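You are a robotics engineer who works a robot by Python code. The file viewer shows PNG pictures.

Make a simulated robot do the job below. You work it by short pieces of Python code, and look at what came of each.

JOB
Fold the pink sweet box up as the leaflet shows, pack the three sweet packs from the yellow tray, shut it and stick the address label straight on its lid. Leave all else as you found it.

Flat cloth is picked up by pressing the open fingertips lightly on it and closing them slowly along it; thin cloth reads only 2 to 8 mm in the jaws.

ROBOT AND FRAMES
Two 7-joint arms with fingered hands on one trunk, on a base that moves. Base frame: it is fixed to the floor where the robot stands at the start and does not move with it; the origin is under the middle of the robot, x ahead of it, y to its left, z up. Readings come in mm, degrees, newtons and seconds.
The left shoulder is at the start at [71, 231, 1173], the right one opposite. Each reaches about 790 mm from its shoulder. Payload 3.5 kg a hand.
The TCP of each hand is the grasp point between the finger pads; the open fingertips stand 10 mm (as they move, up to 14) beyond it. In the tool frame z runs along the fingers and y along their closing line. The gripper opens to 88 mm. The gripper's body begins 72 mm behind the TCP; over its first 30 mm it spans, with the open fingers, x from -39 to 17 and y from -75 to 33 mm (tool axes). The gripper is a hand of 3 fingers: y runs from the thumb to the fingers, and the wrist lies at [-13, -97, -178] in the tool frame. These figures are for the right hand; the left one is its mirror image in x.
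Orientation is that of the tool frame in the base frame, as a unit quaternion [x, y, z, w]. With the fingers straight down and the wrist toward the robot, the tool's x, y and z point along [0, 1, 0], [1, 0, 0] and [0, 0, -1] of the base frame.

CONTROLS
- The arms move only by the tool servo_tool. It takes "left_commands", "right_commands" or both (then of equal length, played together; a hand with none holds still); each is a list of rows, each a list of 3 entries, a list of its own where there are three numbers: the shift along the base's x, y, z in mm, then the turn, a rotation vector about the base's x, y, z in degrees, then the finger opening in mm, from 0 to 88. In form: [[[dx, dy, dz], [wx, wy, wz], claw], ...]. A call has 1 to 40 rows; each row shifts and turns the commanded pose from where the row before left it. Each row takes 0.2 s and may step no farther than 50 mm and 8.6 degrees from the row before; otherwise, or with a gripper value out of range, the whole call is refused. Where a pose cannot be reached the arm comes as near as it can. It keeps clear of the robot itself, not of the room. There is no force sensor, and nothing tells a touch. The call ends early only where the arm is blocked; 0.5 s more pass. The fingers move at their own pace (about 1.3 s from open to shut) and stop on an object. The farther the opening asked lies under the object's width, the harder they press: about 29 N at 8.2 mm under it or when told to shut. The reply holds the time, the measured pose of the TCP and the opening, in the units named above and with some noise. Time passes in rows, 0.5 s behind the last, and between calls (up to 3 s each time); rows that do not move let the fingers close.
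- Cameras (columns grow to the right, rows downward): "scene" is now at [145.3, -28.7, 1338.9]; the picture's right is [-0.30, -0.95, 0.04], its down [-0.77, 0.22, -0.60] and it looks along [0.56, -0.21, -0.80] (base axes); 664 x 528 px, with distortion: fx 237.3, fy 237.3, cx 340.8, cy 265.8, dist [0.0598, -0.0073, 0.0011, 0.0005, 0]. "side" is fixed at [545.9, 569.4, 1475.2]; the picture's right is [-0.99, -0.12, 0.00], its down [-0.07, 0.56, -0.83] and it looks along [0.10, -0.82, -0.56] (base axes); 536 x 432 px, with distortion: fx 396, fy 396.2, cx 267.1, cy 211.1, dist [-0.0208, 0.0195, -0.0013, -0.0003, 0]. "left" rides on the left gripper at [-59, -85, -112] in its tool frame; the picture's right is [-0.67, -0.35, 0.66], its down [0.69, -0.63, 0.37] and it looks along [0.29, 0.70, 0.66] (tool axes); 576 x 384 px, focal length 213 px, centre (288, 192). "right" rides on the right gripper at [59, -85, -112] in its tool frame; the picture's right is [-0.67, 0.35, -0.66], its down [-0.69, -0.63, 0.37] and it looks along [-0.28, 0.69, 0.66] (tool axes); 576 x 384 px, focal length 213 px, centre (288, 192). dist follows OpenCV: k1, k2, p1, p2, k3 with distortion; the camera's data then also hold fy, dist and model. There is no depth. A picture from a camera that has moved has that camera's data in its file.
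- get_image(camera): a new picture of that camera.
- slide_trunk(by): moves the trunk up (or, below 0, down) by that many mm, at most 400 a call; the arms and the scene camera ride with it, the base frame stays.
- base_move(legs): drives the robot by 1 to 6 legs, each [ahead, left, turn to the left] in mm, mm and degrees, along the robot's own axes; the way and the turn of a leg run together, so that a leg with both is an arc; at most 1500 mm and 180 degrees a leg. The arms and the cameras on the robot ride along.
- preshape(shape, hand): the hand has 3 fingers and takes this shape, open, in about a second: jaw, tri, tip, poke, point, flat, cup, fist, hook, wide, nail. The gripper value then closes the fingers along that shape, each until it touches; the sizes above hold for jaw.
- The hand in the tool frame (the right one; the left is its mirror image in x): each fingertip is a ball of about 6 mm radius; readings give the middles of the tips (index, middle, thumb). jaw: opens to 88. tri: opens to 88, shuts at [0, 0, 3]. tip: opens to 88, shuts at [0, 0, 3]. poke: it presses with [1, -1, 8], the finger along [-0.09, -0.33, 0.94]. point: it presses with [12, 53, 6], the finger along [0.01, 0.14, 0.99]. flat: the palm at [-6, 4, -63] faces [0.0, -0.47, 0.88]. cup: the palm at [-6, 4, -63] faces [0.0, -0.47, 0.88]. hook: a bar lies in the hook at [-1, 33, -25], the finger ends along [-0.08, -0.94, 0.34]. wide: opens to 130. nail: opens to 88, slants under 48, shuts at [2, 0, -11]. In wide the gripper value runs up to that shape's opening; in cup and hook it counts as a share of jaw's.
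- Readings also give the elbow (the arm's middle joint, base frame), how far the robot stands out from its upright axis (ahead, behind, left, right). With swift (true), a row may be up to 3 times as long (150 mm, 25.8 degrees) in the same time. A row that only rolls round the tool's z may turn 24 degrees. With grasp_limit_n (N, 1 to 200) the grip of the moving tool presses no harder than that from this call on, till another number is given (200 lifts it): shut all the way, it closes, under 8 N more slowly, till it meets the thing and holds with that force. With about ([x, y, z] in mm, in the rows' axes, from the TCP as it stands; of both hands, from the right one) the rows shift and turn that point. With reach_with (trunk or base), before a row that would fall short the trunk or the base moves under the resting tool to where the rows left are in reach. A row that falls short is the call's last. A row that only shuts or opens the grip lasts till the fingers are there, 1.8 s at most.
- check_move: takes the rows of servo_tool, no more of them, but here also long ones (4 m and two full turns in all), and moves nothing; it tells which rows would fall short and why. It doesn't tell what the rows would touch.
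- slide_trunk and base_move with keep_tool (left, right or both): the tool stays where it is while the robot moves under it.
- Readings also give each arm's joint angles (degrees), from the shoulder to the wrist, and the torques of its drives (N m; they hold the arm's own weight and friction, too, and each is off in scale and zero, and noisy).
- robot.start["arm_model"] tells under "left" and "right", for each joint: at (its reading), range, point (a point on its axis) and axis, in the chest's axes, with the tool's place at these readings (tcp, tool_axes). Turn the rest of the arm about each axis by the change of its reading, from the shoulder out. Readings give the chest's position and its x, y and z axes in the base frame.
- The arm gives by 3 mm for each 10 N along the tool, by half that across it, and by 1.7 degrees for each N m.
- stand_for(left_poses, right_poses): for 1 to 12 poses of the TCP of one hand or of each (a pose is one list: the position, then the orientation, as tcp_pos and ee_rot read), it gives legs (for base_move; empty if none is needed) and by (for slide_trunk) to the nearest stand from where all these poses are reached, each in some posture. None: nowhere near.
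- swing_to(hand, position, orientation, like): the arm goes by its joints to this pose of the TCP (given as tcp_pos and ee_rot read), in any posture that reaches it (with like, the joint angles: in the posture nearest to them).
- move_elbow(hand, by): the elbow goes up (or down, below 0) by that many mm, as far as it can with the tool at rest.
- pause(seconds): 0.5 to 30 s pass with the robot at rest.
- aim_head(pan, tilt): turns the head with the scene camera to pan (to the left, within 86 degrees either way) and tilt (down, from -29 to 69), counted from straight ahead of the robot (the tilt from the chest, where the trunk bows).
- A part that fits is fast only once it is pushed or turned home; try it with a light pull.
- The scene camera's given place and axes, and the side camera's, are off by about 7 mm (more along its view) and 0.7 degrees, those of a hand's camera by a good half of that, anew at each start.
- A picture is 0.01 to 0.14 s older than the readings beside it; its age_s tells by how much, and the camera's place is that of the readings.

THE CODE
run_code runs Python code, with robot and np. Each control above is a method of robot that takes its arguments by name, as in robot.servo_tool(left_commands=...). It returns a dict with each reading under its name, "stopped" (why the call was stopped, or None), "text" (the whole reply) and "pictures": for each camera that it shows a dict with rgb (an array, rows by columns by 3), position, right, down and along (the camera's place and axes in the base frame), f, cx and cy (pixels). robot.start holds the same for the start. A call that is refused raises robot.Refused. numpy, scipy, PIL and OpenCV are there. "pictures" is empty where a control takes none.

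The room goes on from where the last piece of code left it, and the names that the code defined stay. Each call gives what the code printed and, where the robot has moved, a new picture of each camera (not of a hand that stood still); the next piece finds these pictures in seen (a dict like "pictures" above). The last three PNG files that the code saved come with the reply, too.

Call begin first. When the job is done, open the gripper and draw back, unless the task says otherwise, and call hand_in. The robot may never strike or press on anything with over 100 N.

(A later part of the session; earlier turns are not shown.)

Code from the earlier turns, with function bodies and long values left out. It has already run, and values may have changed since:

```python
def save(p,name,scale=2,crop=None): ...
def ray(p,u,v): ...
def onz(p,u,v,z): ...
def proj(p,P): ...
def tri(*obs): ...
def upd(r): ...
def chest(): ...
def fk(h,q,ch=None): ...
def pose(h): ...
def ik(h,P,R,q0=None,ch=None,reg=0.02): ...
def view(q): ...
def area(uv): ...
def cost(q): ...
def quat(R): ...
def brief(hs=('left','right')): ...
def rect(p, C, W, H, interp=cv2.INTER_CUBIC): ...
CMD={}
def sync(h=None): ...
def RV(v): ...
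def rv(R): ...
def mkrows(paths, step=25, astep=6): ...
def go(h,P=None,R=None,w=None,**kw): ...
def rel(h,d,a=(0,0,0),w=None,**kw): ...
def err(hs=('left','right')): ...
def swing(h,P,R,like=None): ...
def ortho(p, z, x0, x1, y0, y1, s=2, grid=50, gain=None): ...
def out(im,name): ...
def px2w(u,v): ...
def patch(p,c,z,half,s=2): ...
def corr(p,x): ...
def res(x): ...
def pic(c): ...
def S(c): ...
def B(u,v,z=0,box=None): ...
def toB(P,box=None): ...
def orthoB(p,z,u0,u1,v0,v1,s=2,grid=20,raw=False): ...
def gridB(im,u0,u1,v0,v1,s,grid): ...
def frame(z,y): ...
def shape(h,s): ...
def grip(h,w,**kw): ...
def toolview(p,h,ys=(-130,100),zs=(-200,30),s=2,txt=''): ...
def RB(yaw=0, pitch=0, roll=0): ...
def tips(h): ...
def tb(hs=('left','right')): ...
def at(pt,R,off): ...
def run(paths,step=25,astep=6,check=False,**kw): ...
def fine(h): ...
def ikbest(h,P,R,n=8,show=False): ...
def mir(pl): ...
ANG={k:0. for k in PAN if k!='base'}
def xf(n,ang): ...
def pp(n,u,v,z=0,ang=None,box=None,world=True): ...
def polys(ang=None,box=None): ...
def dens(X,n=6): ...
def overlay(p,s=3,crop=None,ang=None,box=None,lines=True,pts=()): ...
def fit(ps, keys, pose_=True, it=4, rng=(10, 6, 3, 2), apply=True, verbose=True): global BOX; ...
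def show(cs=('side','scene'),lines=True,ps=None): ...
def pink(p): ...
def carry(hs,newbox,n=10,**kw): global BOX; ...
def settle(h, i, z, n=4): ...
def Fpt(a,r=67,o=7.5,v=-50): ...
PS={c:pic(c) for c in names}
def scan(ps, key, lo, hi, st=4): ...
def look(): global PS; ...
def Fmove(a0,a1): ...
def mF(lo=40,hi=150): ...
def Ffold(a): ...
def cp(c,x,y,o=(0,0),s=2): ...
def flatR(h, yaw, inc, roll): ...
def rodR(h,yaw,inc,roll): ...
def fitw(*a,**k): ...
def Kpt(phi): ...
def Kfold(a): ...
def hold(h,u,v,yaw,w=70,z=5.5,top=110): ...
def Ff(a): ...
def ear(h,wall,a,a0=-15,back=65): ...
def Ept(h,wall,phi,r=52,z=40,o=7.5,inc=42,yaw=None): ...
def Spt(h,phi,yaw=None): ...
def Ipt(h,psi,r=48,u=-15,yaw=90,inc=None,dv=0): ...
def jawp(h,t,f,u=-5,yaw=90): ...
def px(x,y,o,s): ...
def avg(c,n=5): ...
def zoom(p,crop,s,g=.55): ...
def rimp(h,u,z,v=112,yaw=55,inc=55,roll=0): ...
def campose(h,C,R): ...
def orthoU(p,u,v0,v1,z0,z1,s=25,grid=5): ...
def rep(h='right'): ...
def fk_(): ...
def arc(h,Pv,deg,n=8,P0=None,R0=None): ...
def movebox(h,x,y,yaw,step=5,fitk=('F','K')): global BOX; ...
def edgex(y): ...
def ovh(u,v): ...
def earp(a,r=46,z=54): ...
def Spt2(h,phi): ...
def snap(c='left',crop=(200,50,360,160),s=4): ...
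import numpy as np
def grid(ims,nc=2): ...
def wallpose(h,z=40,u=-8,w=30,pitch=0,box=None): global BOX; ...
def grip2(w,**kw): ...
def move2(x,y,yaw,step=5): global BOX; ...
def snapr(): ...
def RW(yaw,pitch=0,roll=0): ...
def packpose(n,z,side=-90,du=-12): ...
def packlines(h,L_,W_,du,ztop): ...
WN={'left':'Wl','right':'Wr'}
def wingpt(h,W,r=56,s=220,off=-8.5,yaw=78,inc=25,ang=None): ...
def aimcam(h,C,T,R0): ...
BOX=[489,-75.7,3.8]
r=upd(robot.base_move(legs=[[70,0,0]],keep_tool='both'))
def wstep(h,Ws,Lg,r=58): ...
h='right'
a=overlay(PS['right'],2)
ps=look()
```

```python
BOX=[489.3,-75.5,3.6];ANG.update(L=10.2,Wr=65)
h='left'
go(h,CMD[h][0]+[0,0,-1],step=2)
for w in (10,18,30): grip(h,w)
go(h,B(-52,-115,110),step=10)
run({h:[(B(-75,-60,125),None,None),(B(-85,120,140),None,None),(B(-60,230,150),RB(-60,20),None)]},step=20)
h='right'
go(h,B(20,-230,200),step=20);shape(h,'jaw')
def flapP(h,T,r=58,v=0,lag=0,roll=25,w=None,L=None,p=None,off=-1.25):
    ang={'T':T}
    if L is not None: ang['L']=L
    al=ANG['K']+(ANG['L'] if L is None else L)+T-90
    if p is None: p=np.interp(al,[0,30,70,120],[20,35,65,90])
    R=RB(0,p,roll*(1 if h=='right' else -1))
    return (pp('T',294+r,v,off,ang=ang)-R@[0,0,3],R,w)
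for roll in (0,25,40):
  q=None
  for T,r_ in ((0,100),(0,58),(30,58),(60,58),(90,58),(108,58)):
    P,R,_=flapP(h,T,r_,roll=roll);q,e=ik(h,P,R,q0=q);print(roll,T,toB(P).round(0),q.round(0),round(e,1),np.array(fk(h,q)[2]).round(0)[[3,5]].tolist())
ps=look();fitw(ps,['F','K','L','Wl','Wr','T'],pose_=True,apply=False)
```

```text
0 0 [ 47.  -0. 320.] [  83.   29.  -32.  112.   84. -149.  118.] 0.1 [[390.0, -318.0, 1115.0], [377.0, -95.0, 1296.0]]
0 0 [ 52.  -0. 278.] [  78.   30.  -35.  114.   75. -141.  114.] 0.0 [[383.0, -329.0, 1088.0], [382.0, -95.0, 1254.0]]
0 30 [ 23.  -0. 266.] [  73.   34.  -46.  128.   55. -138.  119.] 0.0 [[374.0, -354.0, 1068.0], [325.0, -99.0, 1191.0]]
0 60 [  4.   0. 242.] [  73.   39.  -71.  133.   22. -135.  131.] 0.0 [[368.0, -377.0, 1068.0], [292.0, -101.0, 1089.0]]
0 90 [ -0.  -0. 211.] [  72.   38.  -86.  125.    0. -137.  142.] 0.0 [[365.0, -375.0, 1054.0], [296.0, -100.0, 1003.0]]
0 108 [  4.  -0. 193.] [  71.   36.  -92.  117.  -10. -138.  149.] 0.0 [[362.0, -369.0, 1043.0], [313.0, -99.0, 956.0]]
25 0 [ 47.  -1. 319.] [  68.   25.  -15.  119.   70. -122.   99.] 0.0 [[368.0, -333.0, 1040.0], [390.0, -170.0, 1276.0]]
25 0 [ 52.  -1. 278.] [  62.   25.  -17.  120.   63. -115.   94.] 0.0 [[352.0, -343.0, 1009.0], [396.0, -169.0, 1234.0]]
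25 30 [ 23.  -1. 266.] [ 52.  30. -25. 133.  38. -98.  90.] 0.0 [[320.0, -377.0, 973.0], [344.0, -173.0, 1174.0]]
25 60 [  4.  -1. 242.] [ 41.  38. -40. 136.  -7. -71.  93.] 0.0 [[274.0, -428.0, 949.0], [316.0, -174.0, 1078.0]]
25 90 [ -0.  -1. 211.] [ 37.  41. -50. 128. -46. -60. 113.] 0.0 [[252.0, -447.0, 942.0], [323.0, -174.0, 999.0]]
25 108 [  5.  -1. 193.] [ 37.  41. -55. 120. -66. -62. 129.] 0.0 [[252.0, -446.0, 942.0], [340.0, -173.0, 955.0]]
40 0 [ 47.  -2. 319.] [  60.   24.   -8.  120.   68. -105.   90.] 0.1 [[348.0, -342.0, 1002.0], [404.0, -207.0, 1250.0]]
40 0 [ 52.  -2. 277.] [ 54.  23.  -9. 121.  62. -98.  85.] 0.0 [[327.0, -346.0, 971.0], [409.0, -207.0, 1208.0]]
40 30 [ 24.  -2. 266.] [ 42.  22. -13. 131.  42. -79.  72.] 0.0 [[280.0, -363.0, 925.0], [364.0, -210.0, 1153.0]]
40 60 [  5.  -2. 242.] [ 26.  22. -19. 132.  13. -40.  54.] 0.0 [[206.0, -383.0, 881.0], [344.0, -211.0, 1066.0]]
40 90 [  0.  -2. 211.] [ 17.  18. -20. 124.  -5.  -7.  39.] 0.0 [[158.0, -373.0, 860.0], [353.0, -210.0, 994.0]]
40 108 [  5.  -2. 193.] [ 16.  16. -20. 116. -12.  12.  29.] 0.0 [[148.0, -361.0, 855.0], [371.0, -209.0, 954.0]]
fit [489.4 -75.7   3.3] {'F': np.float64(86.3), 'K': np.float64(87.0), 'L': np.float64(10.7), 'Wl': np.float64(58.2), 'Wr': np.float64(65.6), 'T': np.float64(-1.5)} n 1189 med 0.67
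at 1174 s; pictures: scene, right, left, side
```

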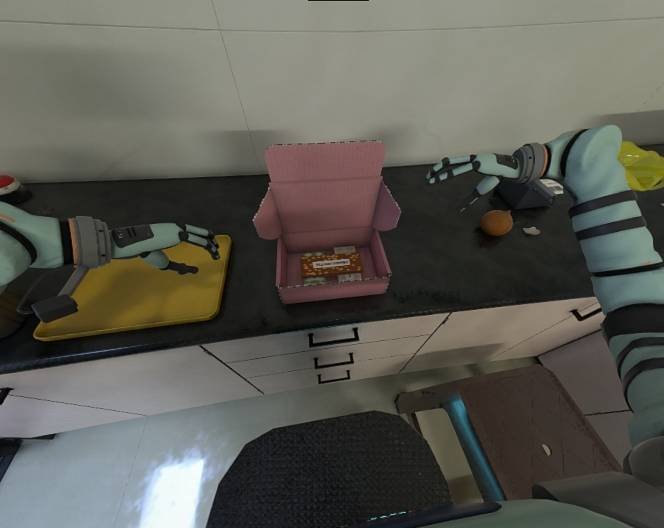

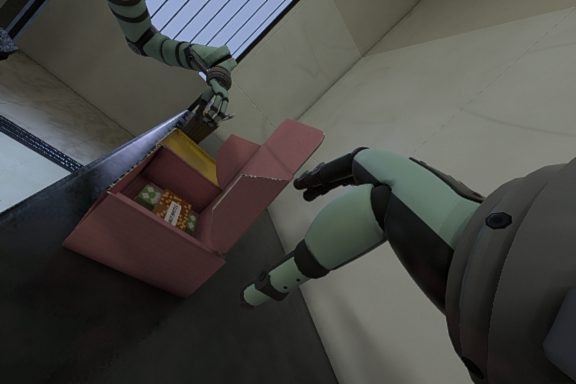

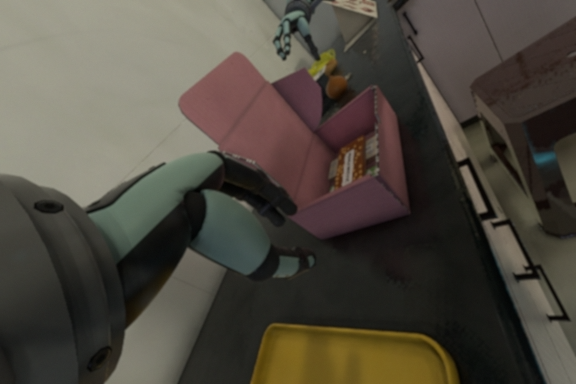

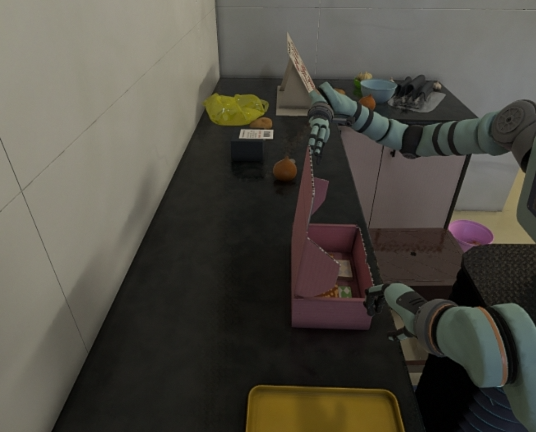

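```python
r=upd(robot.base_move(legs=[[-90,0,0]],keep_tool='both'));print(r['stopped'],r['robot x, y, heading']);sync('left');sync('right')
h='right'
q=None
for T,r_ in ((0,100),(0,58),(30,58),(60,58),(90,58),(108,58)):
    P,R,_=flapP(h,T,r_,roll=25);q,e=ik(h,P,R,q0=q);print(T,q.round(0),round(e,1),np.array(fk(h,q)[2]).round(0)[[3,5]].tolist())
P,R,_=flapP(h,0,112)
run({h:[(B(10,-200,300),RB(40,22,10),50),(B(35,-110,340),R,50),(P,R,50)]},step=25);fine(h)
go(h,*flapP(h,0,58,w=50),step=8);fine(h);tb([h])
ps=look();fitw(ps,['L','T'],pose_=True,apply=False)
out(overlay(PS['side'],6,crop=(250,90,420,270)),'a.png');out(overlay(PS['right'],2),'b.png')
```

```text
None [-95.8, -76.2, 4.5]
0 [  73.   27.  -17.   98.   61. -100.   82.] 0.1 [[288.0, -338.0, 1066.0], [391.0, -170.0, 1276.0]]
0 [ 68.  27. -19.  99.  56. -94.  79.] 0.0 [[278.0, -345.0, 1039.0], [396.0, -170.0, 1234.0]]
30 [ 57.  28. -23. 113.  34. -80.  77.] 0.0 [[247.0, -371.0, 990.0], [344.0, -173.0, 1174.0]]
60 [ 43.  28. -29. 117.  -6. -51.  78.] 0.0 [[194.0, -390.0, 934.0], [316.0, -174.0, 1078.0]]
90 [ 33.  22. -28. 110. -55. -27.  96.] 0.0 [[147.0, -374.0, 893.0], [323.0, -174.0, 999.0]]
108 [ 37.  28. -39. 101. -85. -39. 135.] 0.0 [[166.0, -398.0, 914.0], [340.0, -173.0, 955.0]]
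right tipsB [[80.9, 4.0, 289.8], [83.4, -8.2, 283.9], [25.1, 0.6, 262.4]] dev [ 0.7 -0.2 -0. ] [-0.1 -0.4 -0. ] w 50.2 q [ 78.  44. -41. 100.  61. -79.  93.] elb [ 280. -408. 1117.]
fit [489.1 -75.    3.4] {'L': np.float64(9.8), 'T': np.float64(1.9)} n 956 med 0.68
at 1184 s; pictures: scene, right, side, a.png, b.png
```

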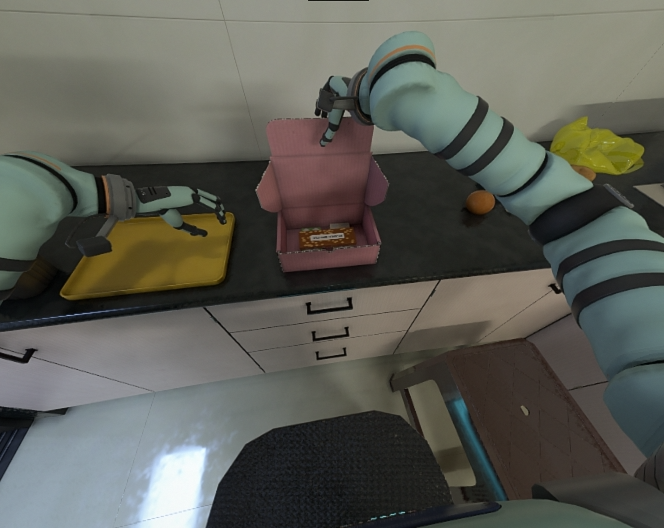

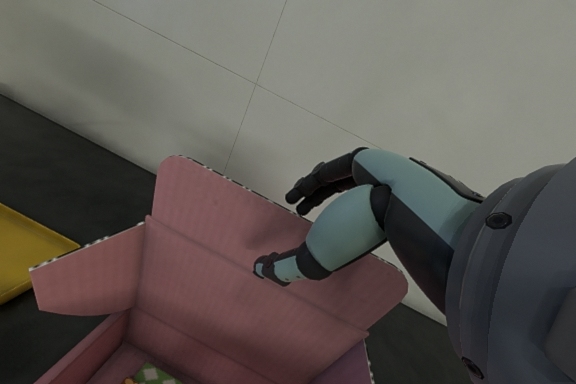

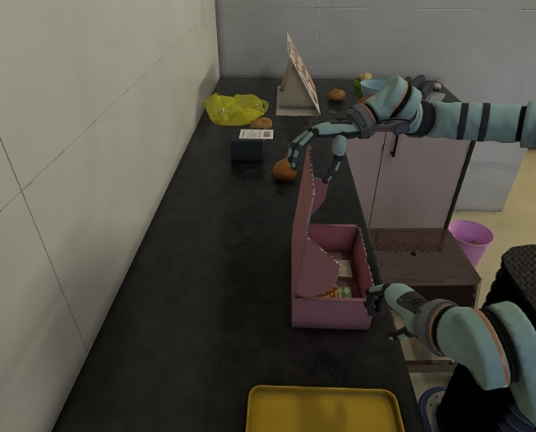

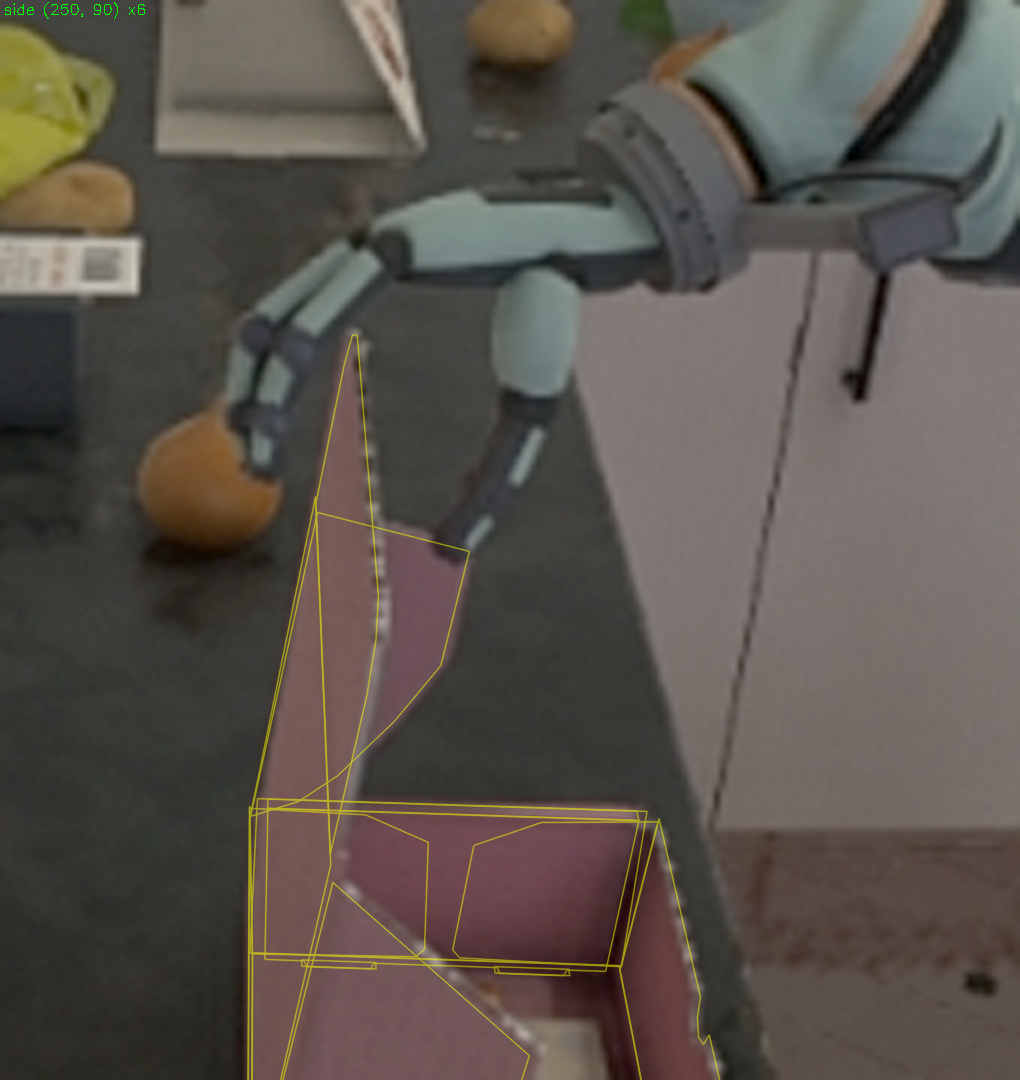

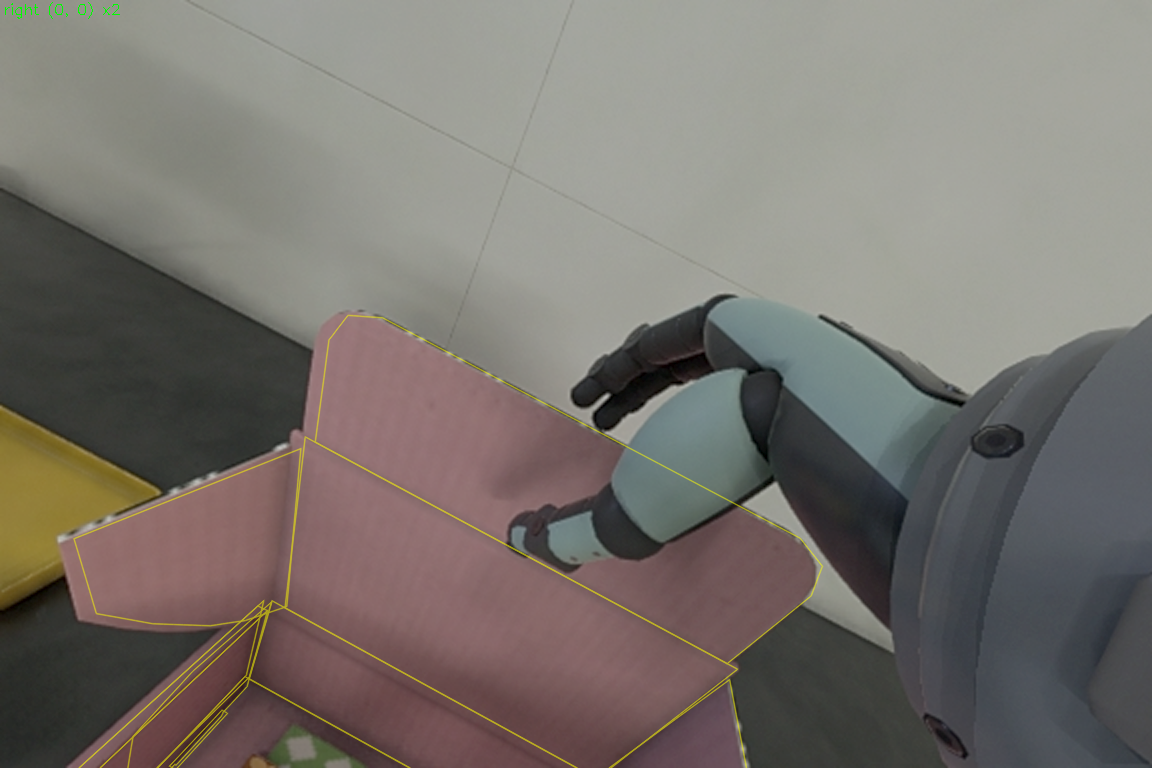

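```python
h='right'
go(h,*flapP(h,0,54),step=3)
grip(h,0,grasp_limit_n=15);upd(robot.pause(seconds=0.8));tb([h])
run({h:[flapP(h,T,54) for T in (8,16,24,30,36)]},step=4,astep=3);tb([h])
ps=look();ANG['T']=30
fitw(ps,['L','T'],pose_=False);fit(ps,['L','T'],pose_=True,apply=False)
out(overlay(PS['side'],5,crop=(250,90,420,340)),'a.png');out(overlay(PS['left'],2),'b.png')
```

```text
right tipsB [[55.0, 8.6, 274.2], [56.3, -8.0, 267.5], [46.0, 0.6, 269.6]] dev [-0.4  1.  -0.4] [-0.  -0.2 -0.1] w 0.0 q [ 78.  44. -41. 100.  61. -79.  93.] elb [ 282. -409. 1111.]
right tipsB [[21.4, 4.0, 266.8], [24.2, -10.0, 261.5], [14.7, -0.5, 258.5]] dev [-3.6 -0.9  4.9] [ 0.  -0.5 -0.1] w 0.0 q [ 64.  44. -41. 116.  27. -72.  98.] elb [ 257. -430. 1056.]
fit [489.3 -75.5   3.6] {'L': np.float64(17.3), 'T': np.float64(12.6)} n 876 med 0.97
fit [491.3 -73.8   3.6] {'L': np.float64(18.4), 'T': np.float64(10.8)} n 903 med 0.63
at 1191 s; pictures: scene, right, side, a.png, b.png
```

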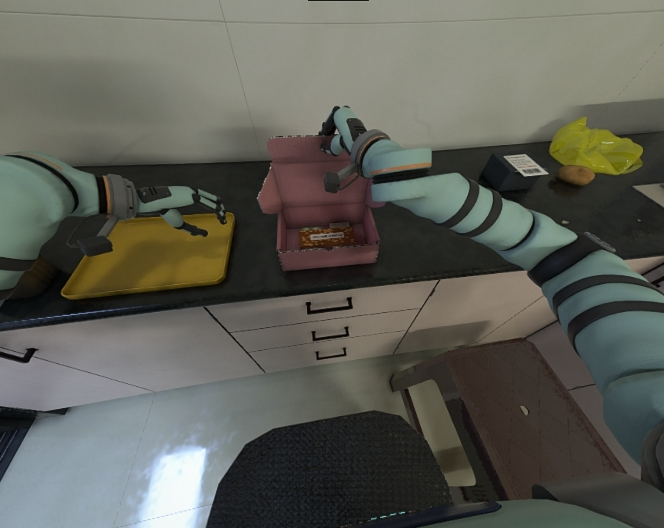

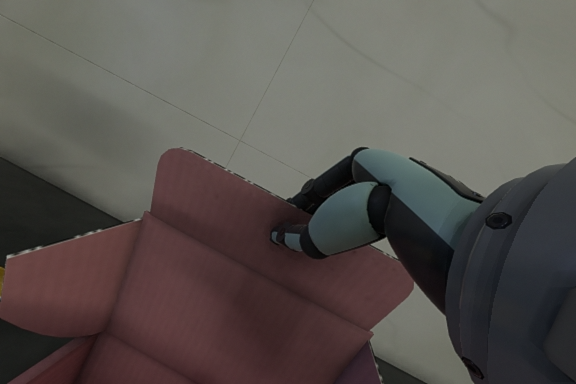

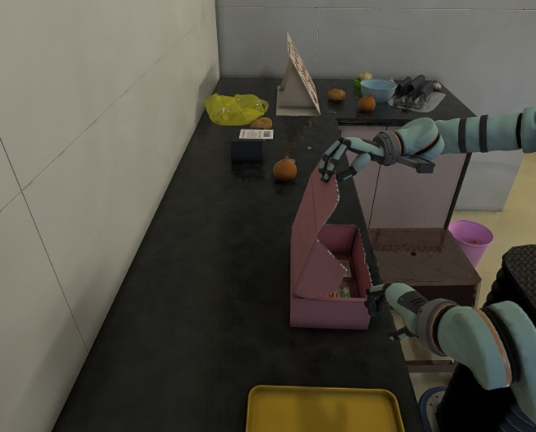

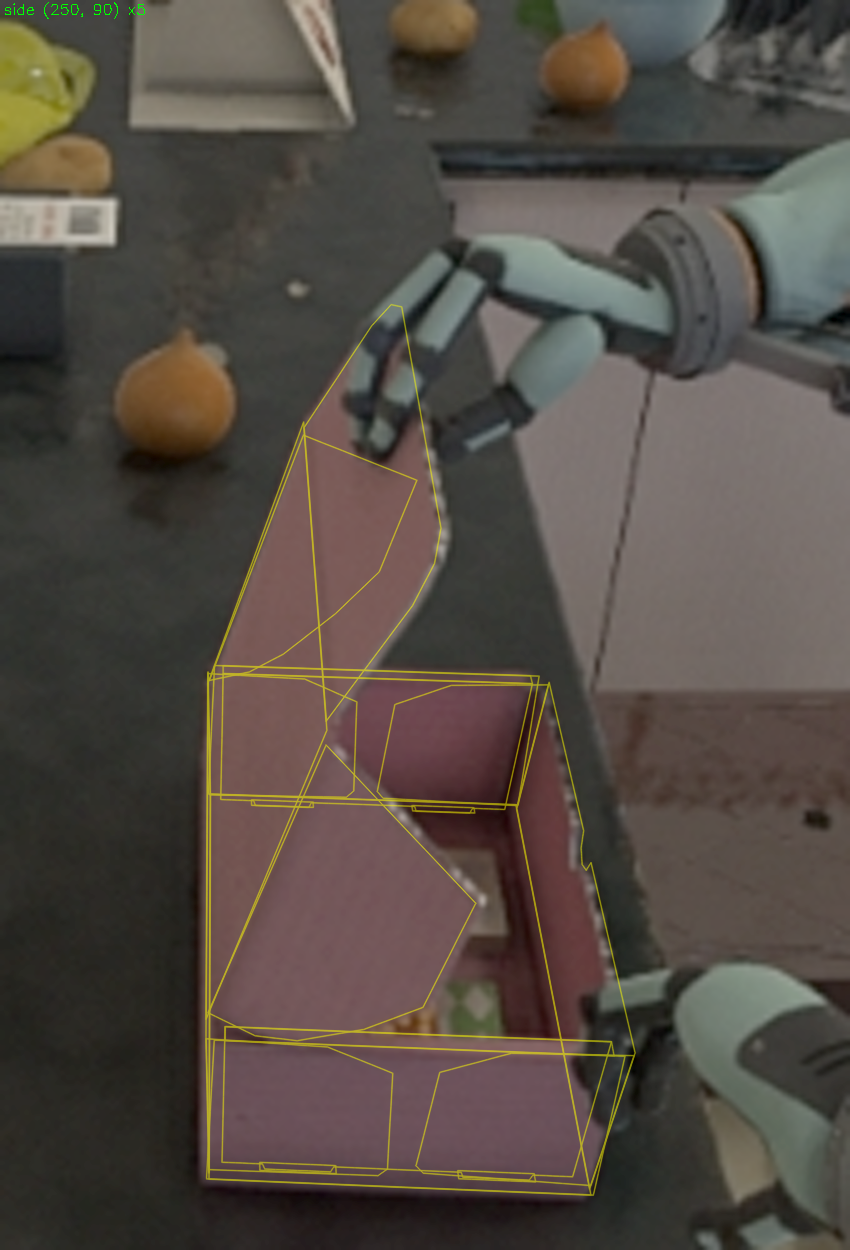

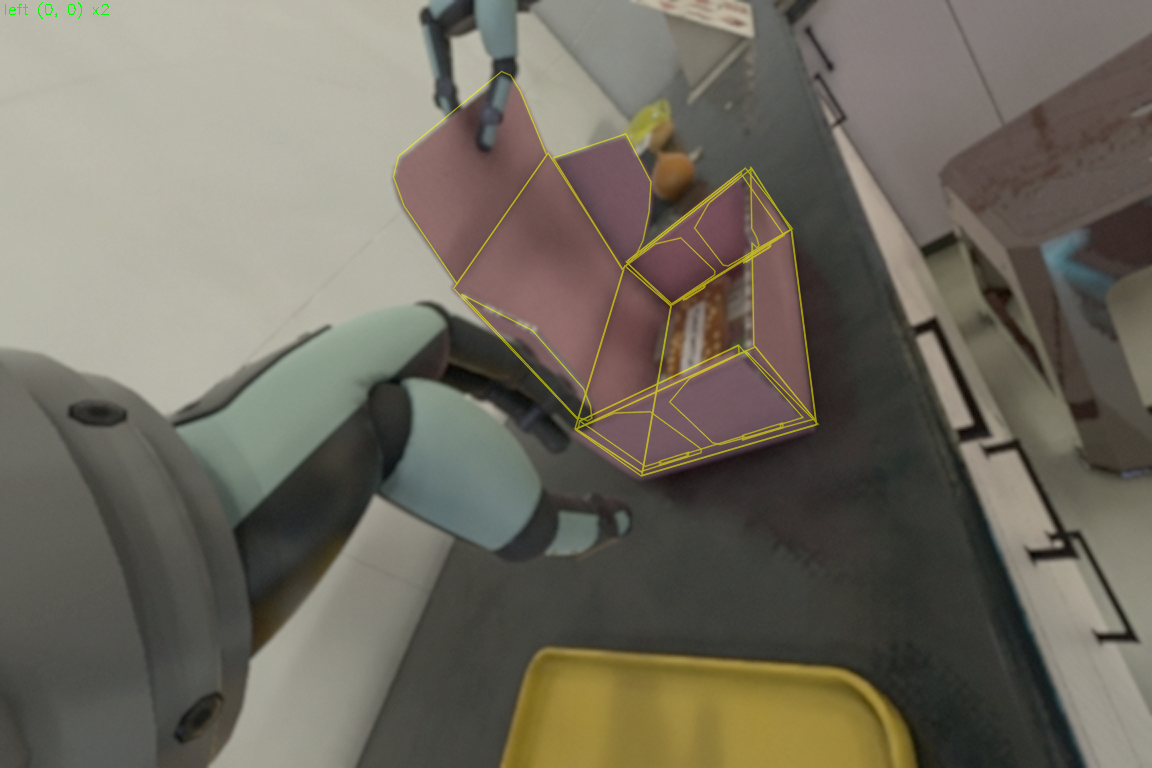

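```python
h='right'
fit(ps,['K','L','T'],pose_=True,apply=False)
run({h:[flapP(h,T,54) for T in (28,20,12)]},step=4,astep=3);tb([h])
grip(h,40)
go(h,*flapP(h,0,58,w=50),step=5)
ps=look();ANG.update(L=11,T=1);fitw(ps,['F','K','L','T'],pose_=True);tb([h])
out(overlay(PS['side'],5,crop=(250,90,420,340)),'a.png');out(zoom(PS['scene'],(250,110,410,280),6),'b.png')
```

```text
fit [491.4 -73.8   3.6] {'K': np.float64(87.0), 'L': np.float64(18.4), 'T': np.float64(10.8)} n 904 med 0.62
right tipsB [[21.2, 3.9, 268.4], [23.9, -10.3, 262.5], [13.8, -2.1, 262.3]] dev [ 0.6 -1.2  1.1] [-0.1 -0.4 -0.3] w 0.0 q [ 70.  45. -40. 114.  46. -80.  98.] elb [ 265. -426. 1077.]
fit [489.3 -76.7   3.6] {'F': np.float64(86.5), 'K': np.float64(86.3), 'L': np.float64(12.4), 'T': np.float64(2.1)} n 939 med 0.59
right tipsB [[56.1, 8.0, 288.6], [57.9, -6.6, 282.4], [0.5, 2.1, 258.5]] dev [-0.   1.4  1. ] [ 0.  -0.4 -0.2] w 49.6 q [ 74.  45. -39. 108.  56. -82.  97.] elb [ 274. -414. 1101.]
at 1195 s; pictures: scene, right, side, a.png, b.png
```

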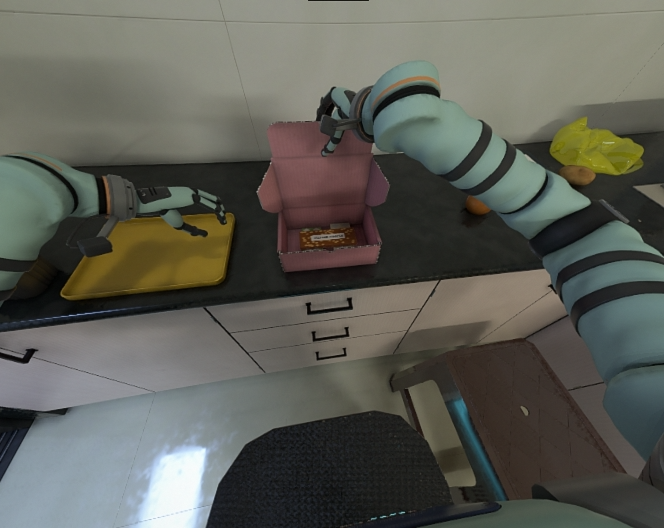

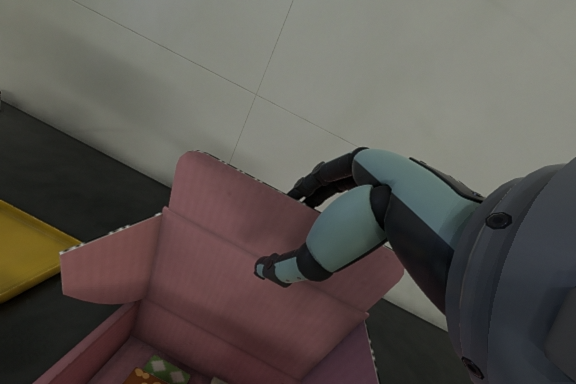

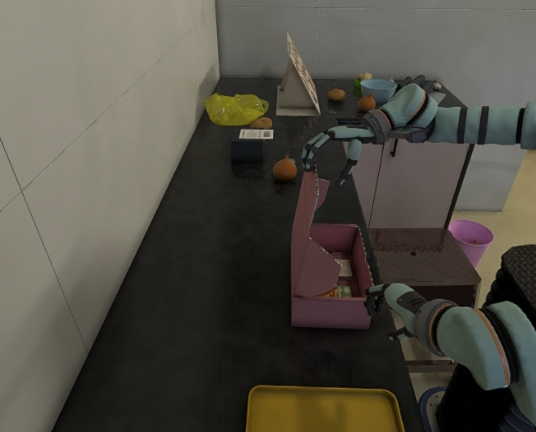

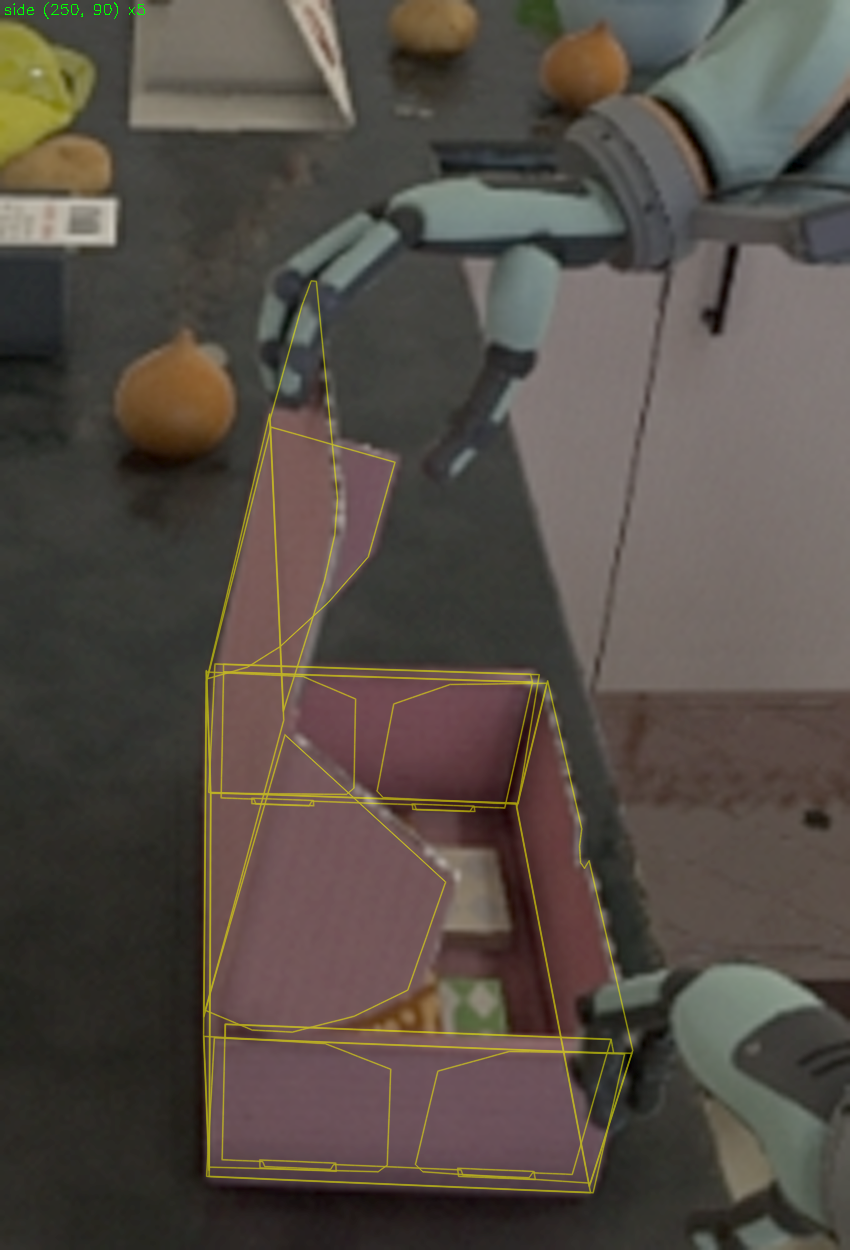

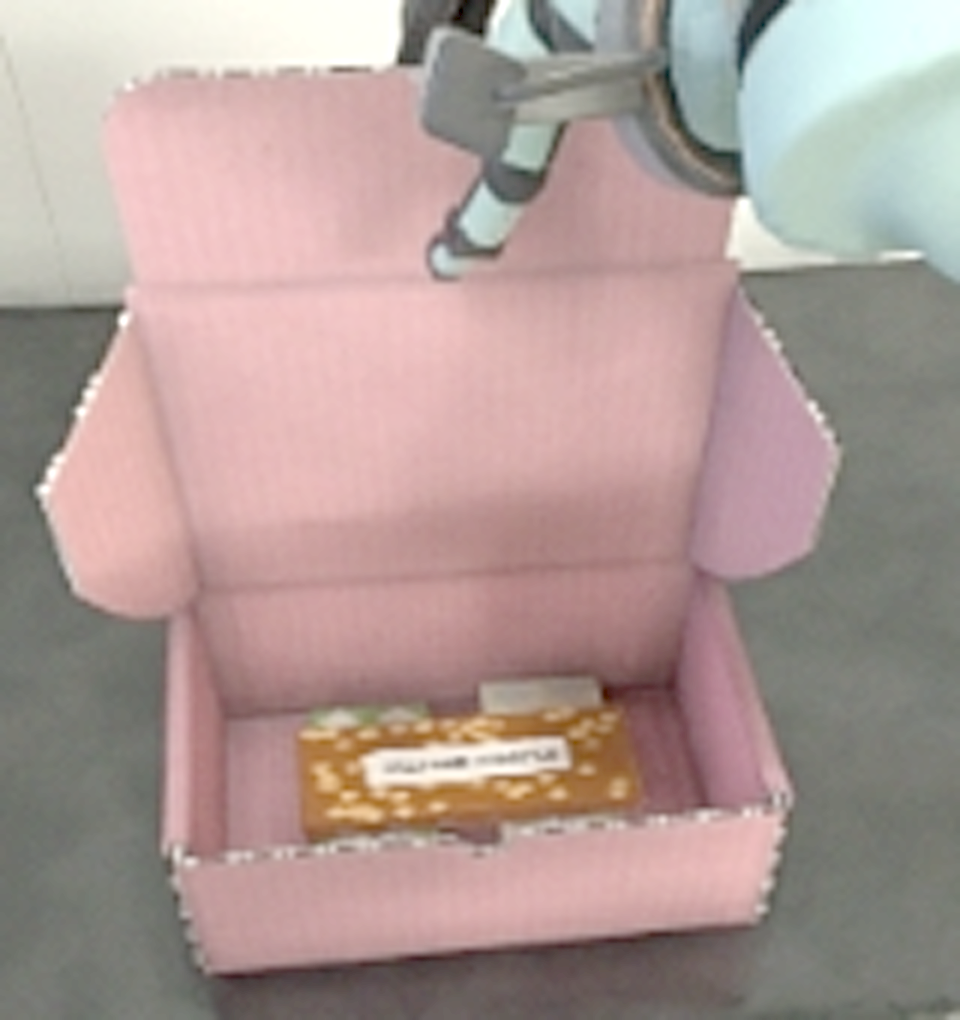

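```python
def flapF(h,T,r=56,v=0,L=12.4,w=50,gap=0,p=None):
    ang={'T':T,'L':L};al=ANG['K']+L+T-90
    if p is None: p=np.interp(al,[0,30,70,120],[15,30,60,85])
    R=RB(0,p,25)
    return (*at(pp('T',294+r,v,-8.5-gap,ang=ang),R,[-2,w/2+6,3]),w)
go('right',*flapF('right',0,56,gap=8),step=5)
h='left'
def backP(hh,gap=0,v=15,L=12.4):
    R=RB(-100,0,88)
    return (*at(pp('L',150.5+hh,v,6+gap,ang={'L':L}),R,[0,0,3]),0)
for g in (120,40,0):
    P,R,_=backP(122,g);q,e=ik(h,P,R);print(toB(P).round(0),q.round(0),round(e,1),np.array(fk(h,q)[2]).round(0)[[3,5]].tolist())
tb()
P,R,_=backP(122,130,v=120)
run({h:[(B(-80,200,190),RB(-75,10,45),0),(P,R,0),backP(122,110),backP(122,30)]},check=True)
```

```text
[-68.  16. 177.] [ 39.  24. -38. 121.  24. -45. -49.] 0.0 [[124.0, 268.0, 914.0], [255.0, 51.0, 1048.0]]
[ 11.  16. 189.] [ 49.  24. -36. 105.  34. -36. -58.] 0.0 [[167.0, 261.0, 948.0], [334.0, 56.0, 1060.0]]
[ 51.  16. 195.] [ 55.  25. -36.  95.  39. -30. -64.] 0.0 [[188.0, 256.0, 971.0], [374.0, 58.0, 1066.0]]
left tipsB [[-52.7, 208.3, 155.3], [-40.9, 216.1, 156.8], [-67.9, 246.5, 142.0]] dev [-0.6  1.   0.4] [0. 0. 0.] w 27.3 q [ 43.  55. -15. 105. 111. -75.  -4.] elb [ 105.  399. 1024.]
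right tipsB [[65.4, 7.7, 279.8], [66.4, -7.0, 273.4], [6.2, 1.7, 257.7]] dev [1.4 0.5 1.5] [-0.3 -0.2 -0.1] w 49.6 q [ 77.  44. -39. 102.  66. -85.  95.] elb [ 280. -408. 1116.]
26 every row is in reach
left fingertips at the last pose, as now bent (base frame): [[510.0, -81.0, 1038.0], [510.0, -81.0, 1052.0], [514.0, -39.0, 1044.0]]
at 1196 s; pictures: scene, right, side
```

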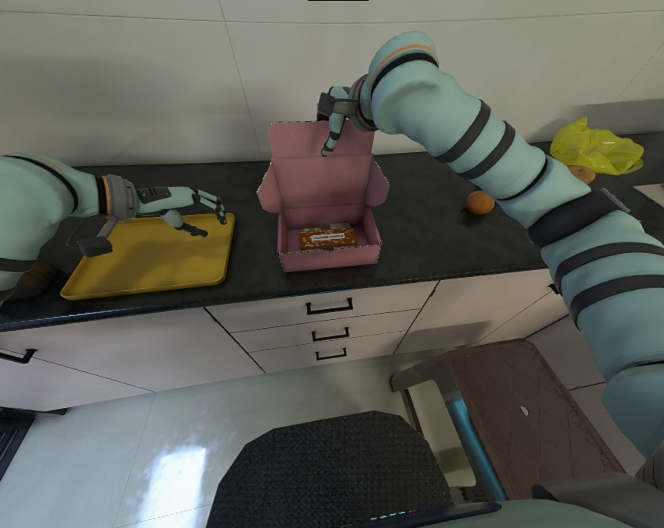

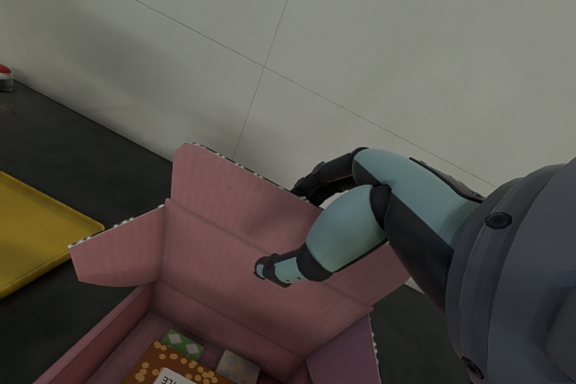

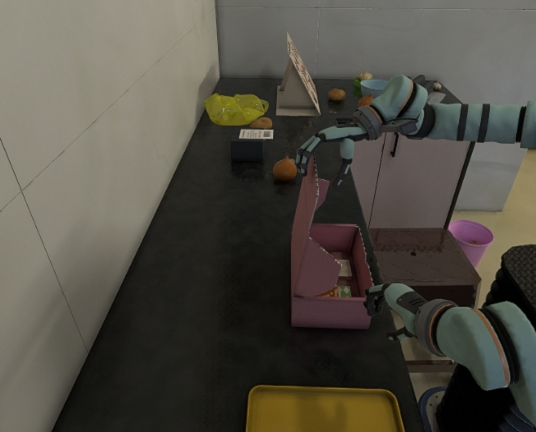

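```python
h='left'
P,R,_=backP(114,130,v=120)
grip(h,0,grasp_limit_n=15)
run({h:[(B(-80,200,190),RB(-75,10,45),0),(P,R,0),backP(114,110,13),backP(114,20,13)]},step=20);fine(h)
go('right',*flapF('right',0,56,v=-12,gap=6,w=16),step=4)
ps=look();fitw(ps,['L','T'],pose_=True,apply=False);tb()
out(overlay(PS['side'],5,crop=(250,90,450,340)),'a.png');out(overlay(PS['right'],2),'b.png')
```

```text
fit [489.7 -76.7   3.7] {'L': np.float64(12.6), 'T': np.float64(2.0)} n 752 med 0.59
left tipsB [[34.5, 11.5, 180.7], [33.9, 10.3, 192.1], [34.6, 15.2, 185.6]] dev [ 0.   0.4 -1. ] [-0.1  0.1 -0.2] w 0.1 q [ 53.  27. -39. 100.  32. -31. -55.] elb [178. 264. 966.]
right tipsB [[61.6, -5.0, 280.7], [63.2, -17.7, 275.0], [35.6, -10.0, 270.6]] dev [0.4 0.4 3.2] [-0.3 -0.2 -0.1] w 16.1 q [ 78.  45. -38.  99.  67. -83.  92.] elb [ 282. -408. 1116.]
at 1207 s; pictures: scene, right, left, side, a.png, b.png
```

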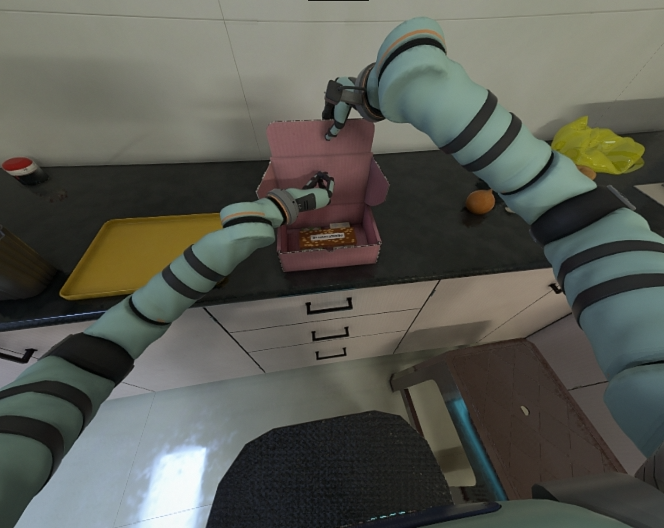

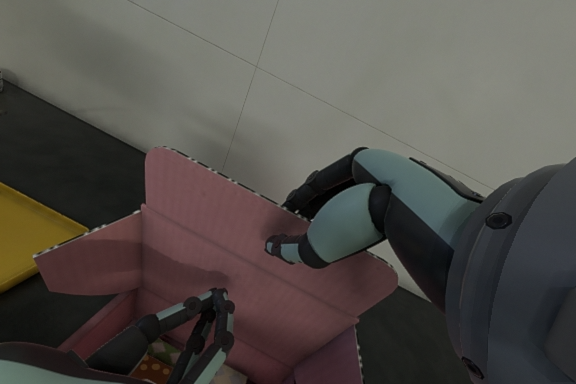

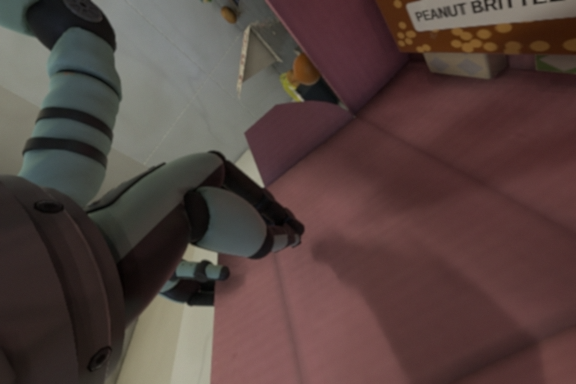

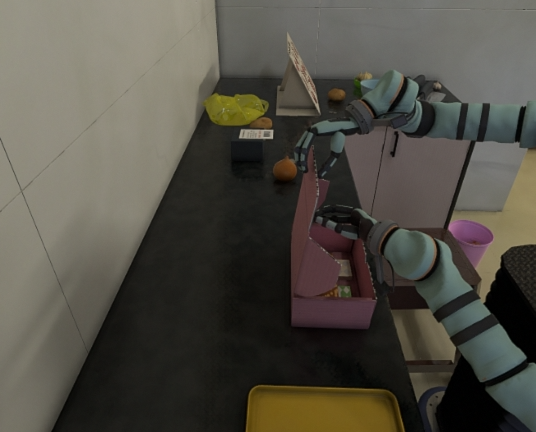

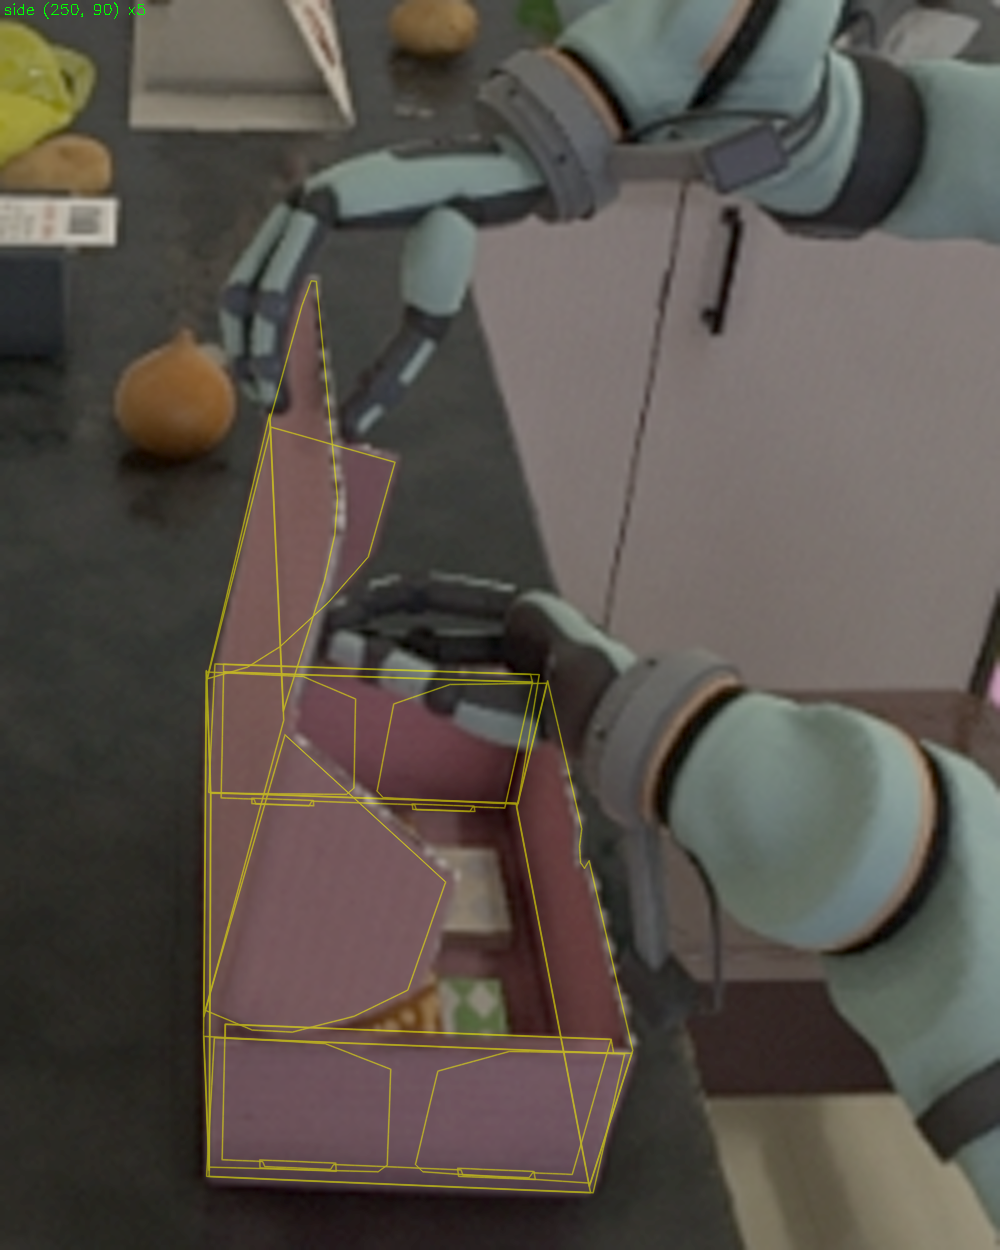

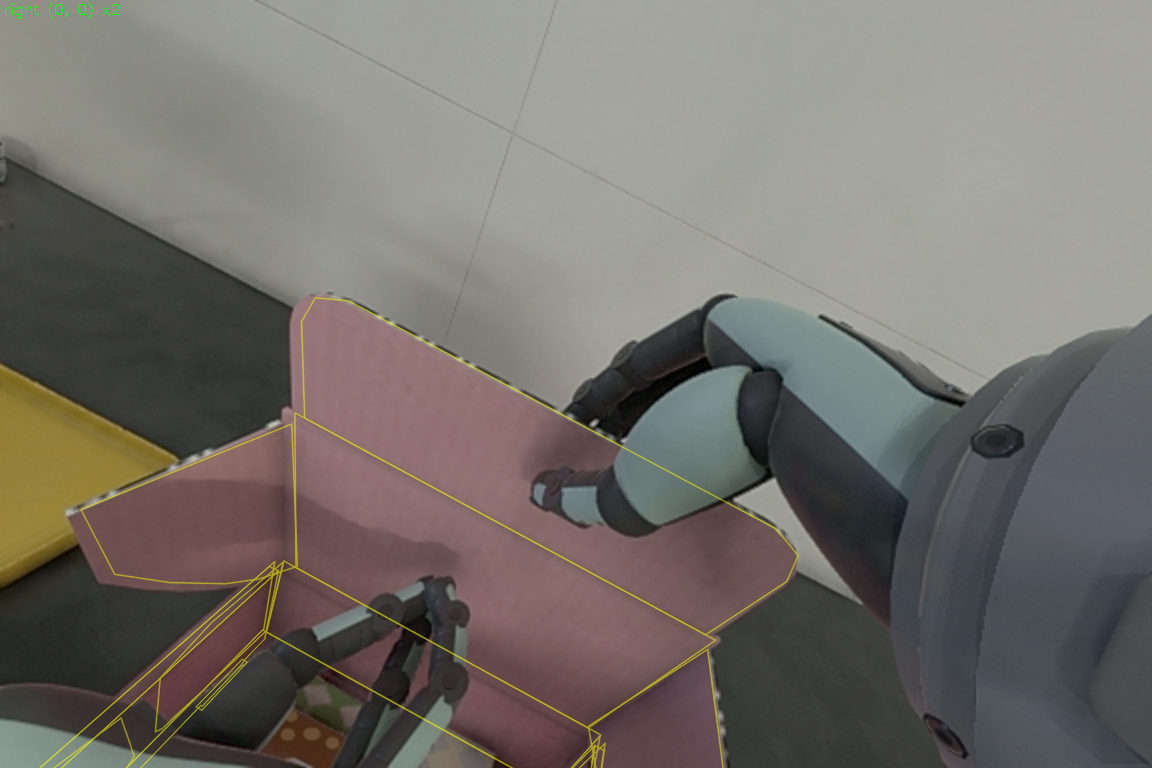

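```python
go('left',*backP(126,4,8),step=5);fine('left')
h='right'
run({h:[flapF(h,T,55,v=-8,L=13.5,w=16) for T in (5,15,25,35,43,50)]},step=4,astep=3);tb()
ps=look();ANG.update(T=48,L=14)
fitw(ps,['L','T'],pose_=False);fit(ps,['K','L','T'],pose_=True,apply=False)
out(overlay(PS['side'],5,crop=(250,90,450,340)),'a.png');out(overlay(PS['right'],2),'b.png')
```

```text
left tipsB [[48.6, 6.1, 195.2], [48.0, 4.9, 206.6], [48.7, 9.8, 200.1]] dev [ 0.1  0.  -0.8] [ 0.1 -0.2  0.4] w 0.1 q [ 55.  25. -38.  98.  34. -31. -58.] elb [189. 254. 973.]
right tipsB [[9.8, -2.4, 255.7], [14.3, -15.0, 251.7], [-5.2, -7.2, 231.7]] dev [ 1.4 -0.8  2.7] [ 0.2 -0.3 -0.2] w 16.2 q [ 57.  45. -42. 121.  11. -69. 101.] elb [ 234. -446. 1022.]
fit [489.3 -76.7   3.6] {'L': np.float64(11.4), 'T': np.float64(50.0)} n 230 med 1.08
fit [511.3 -74.8  -1.4] {'K': np.float64(89.2), 'L': np.float64(18.0), 'T': np.float64(36.8)} n 578 med 0.43
at 1215 s; pictures: scene, right, left, side, a.png, b.png
```

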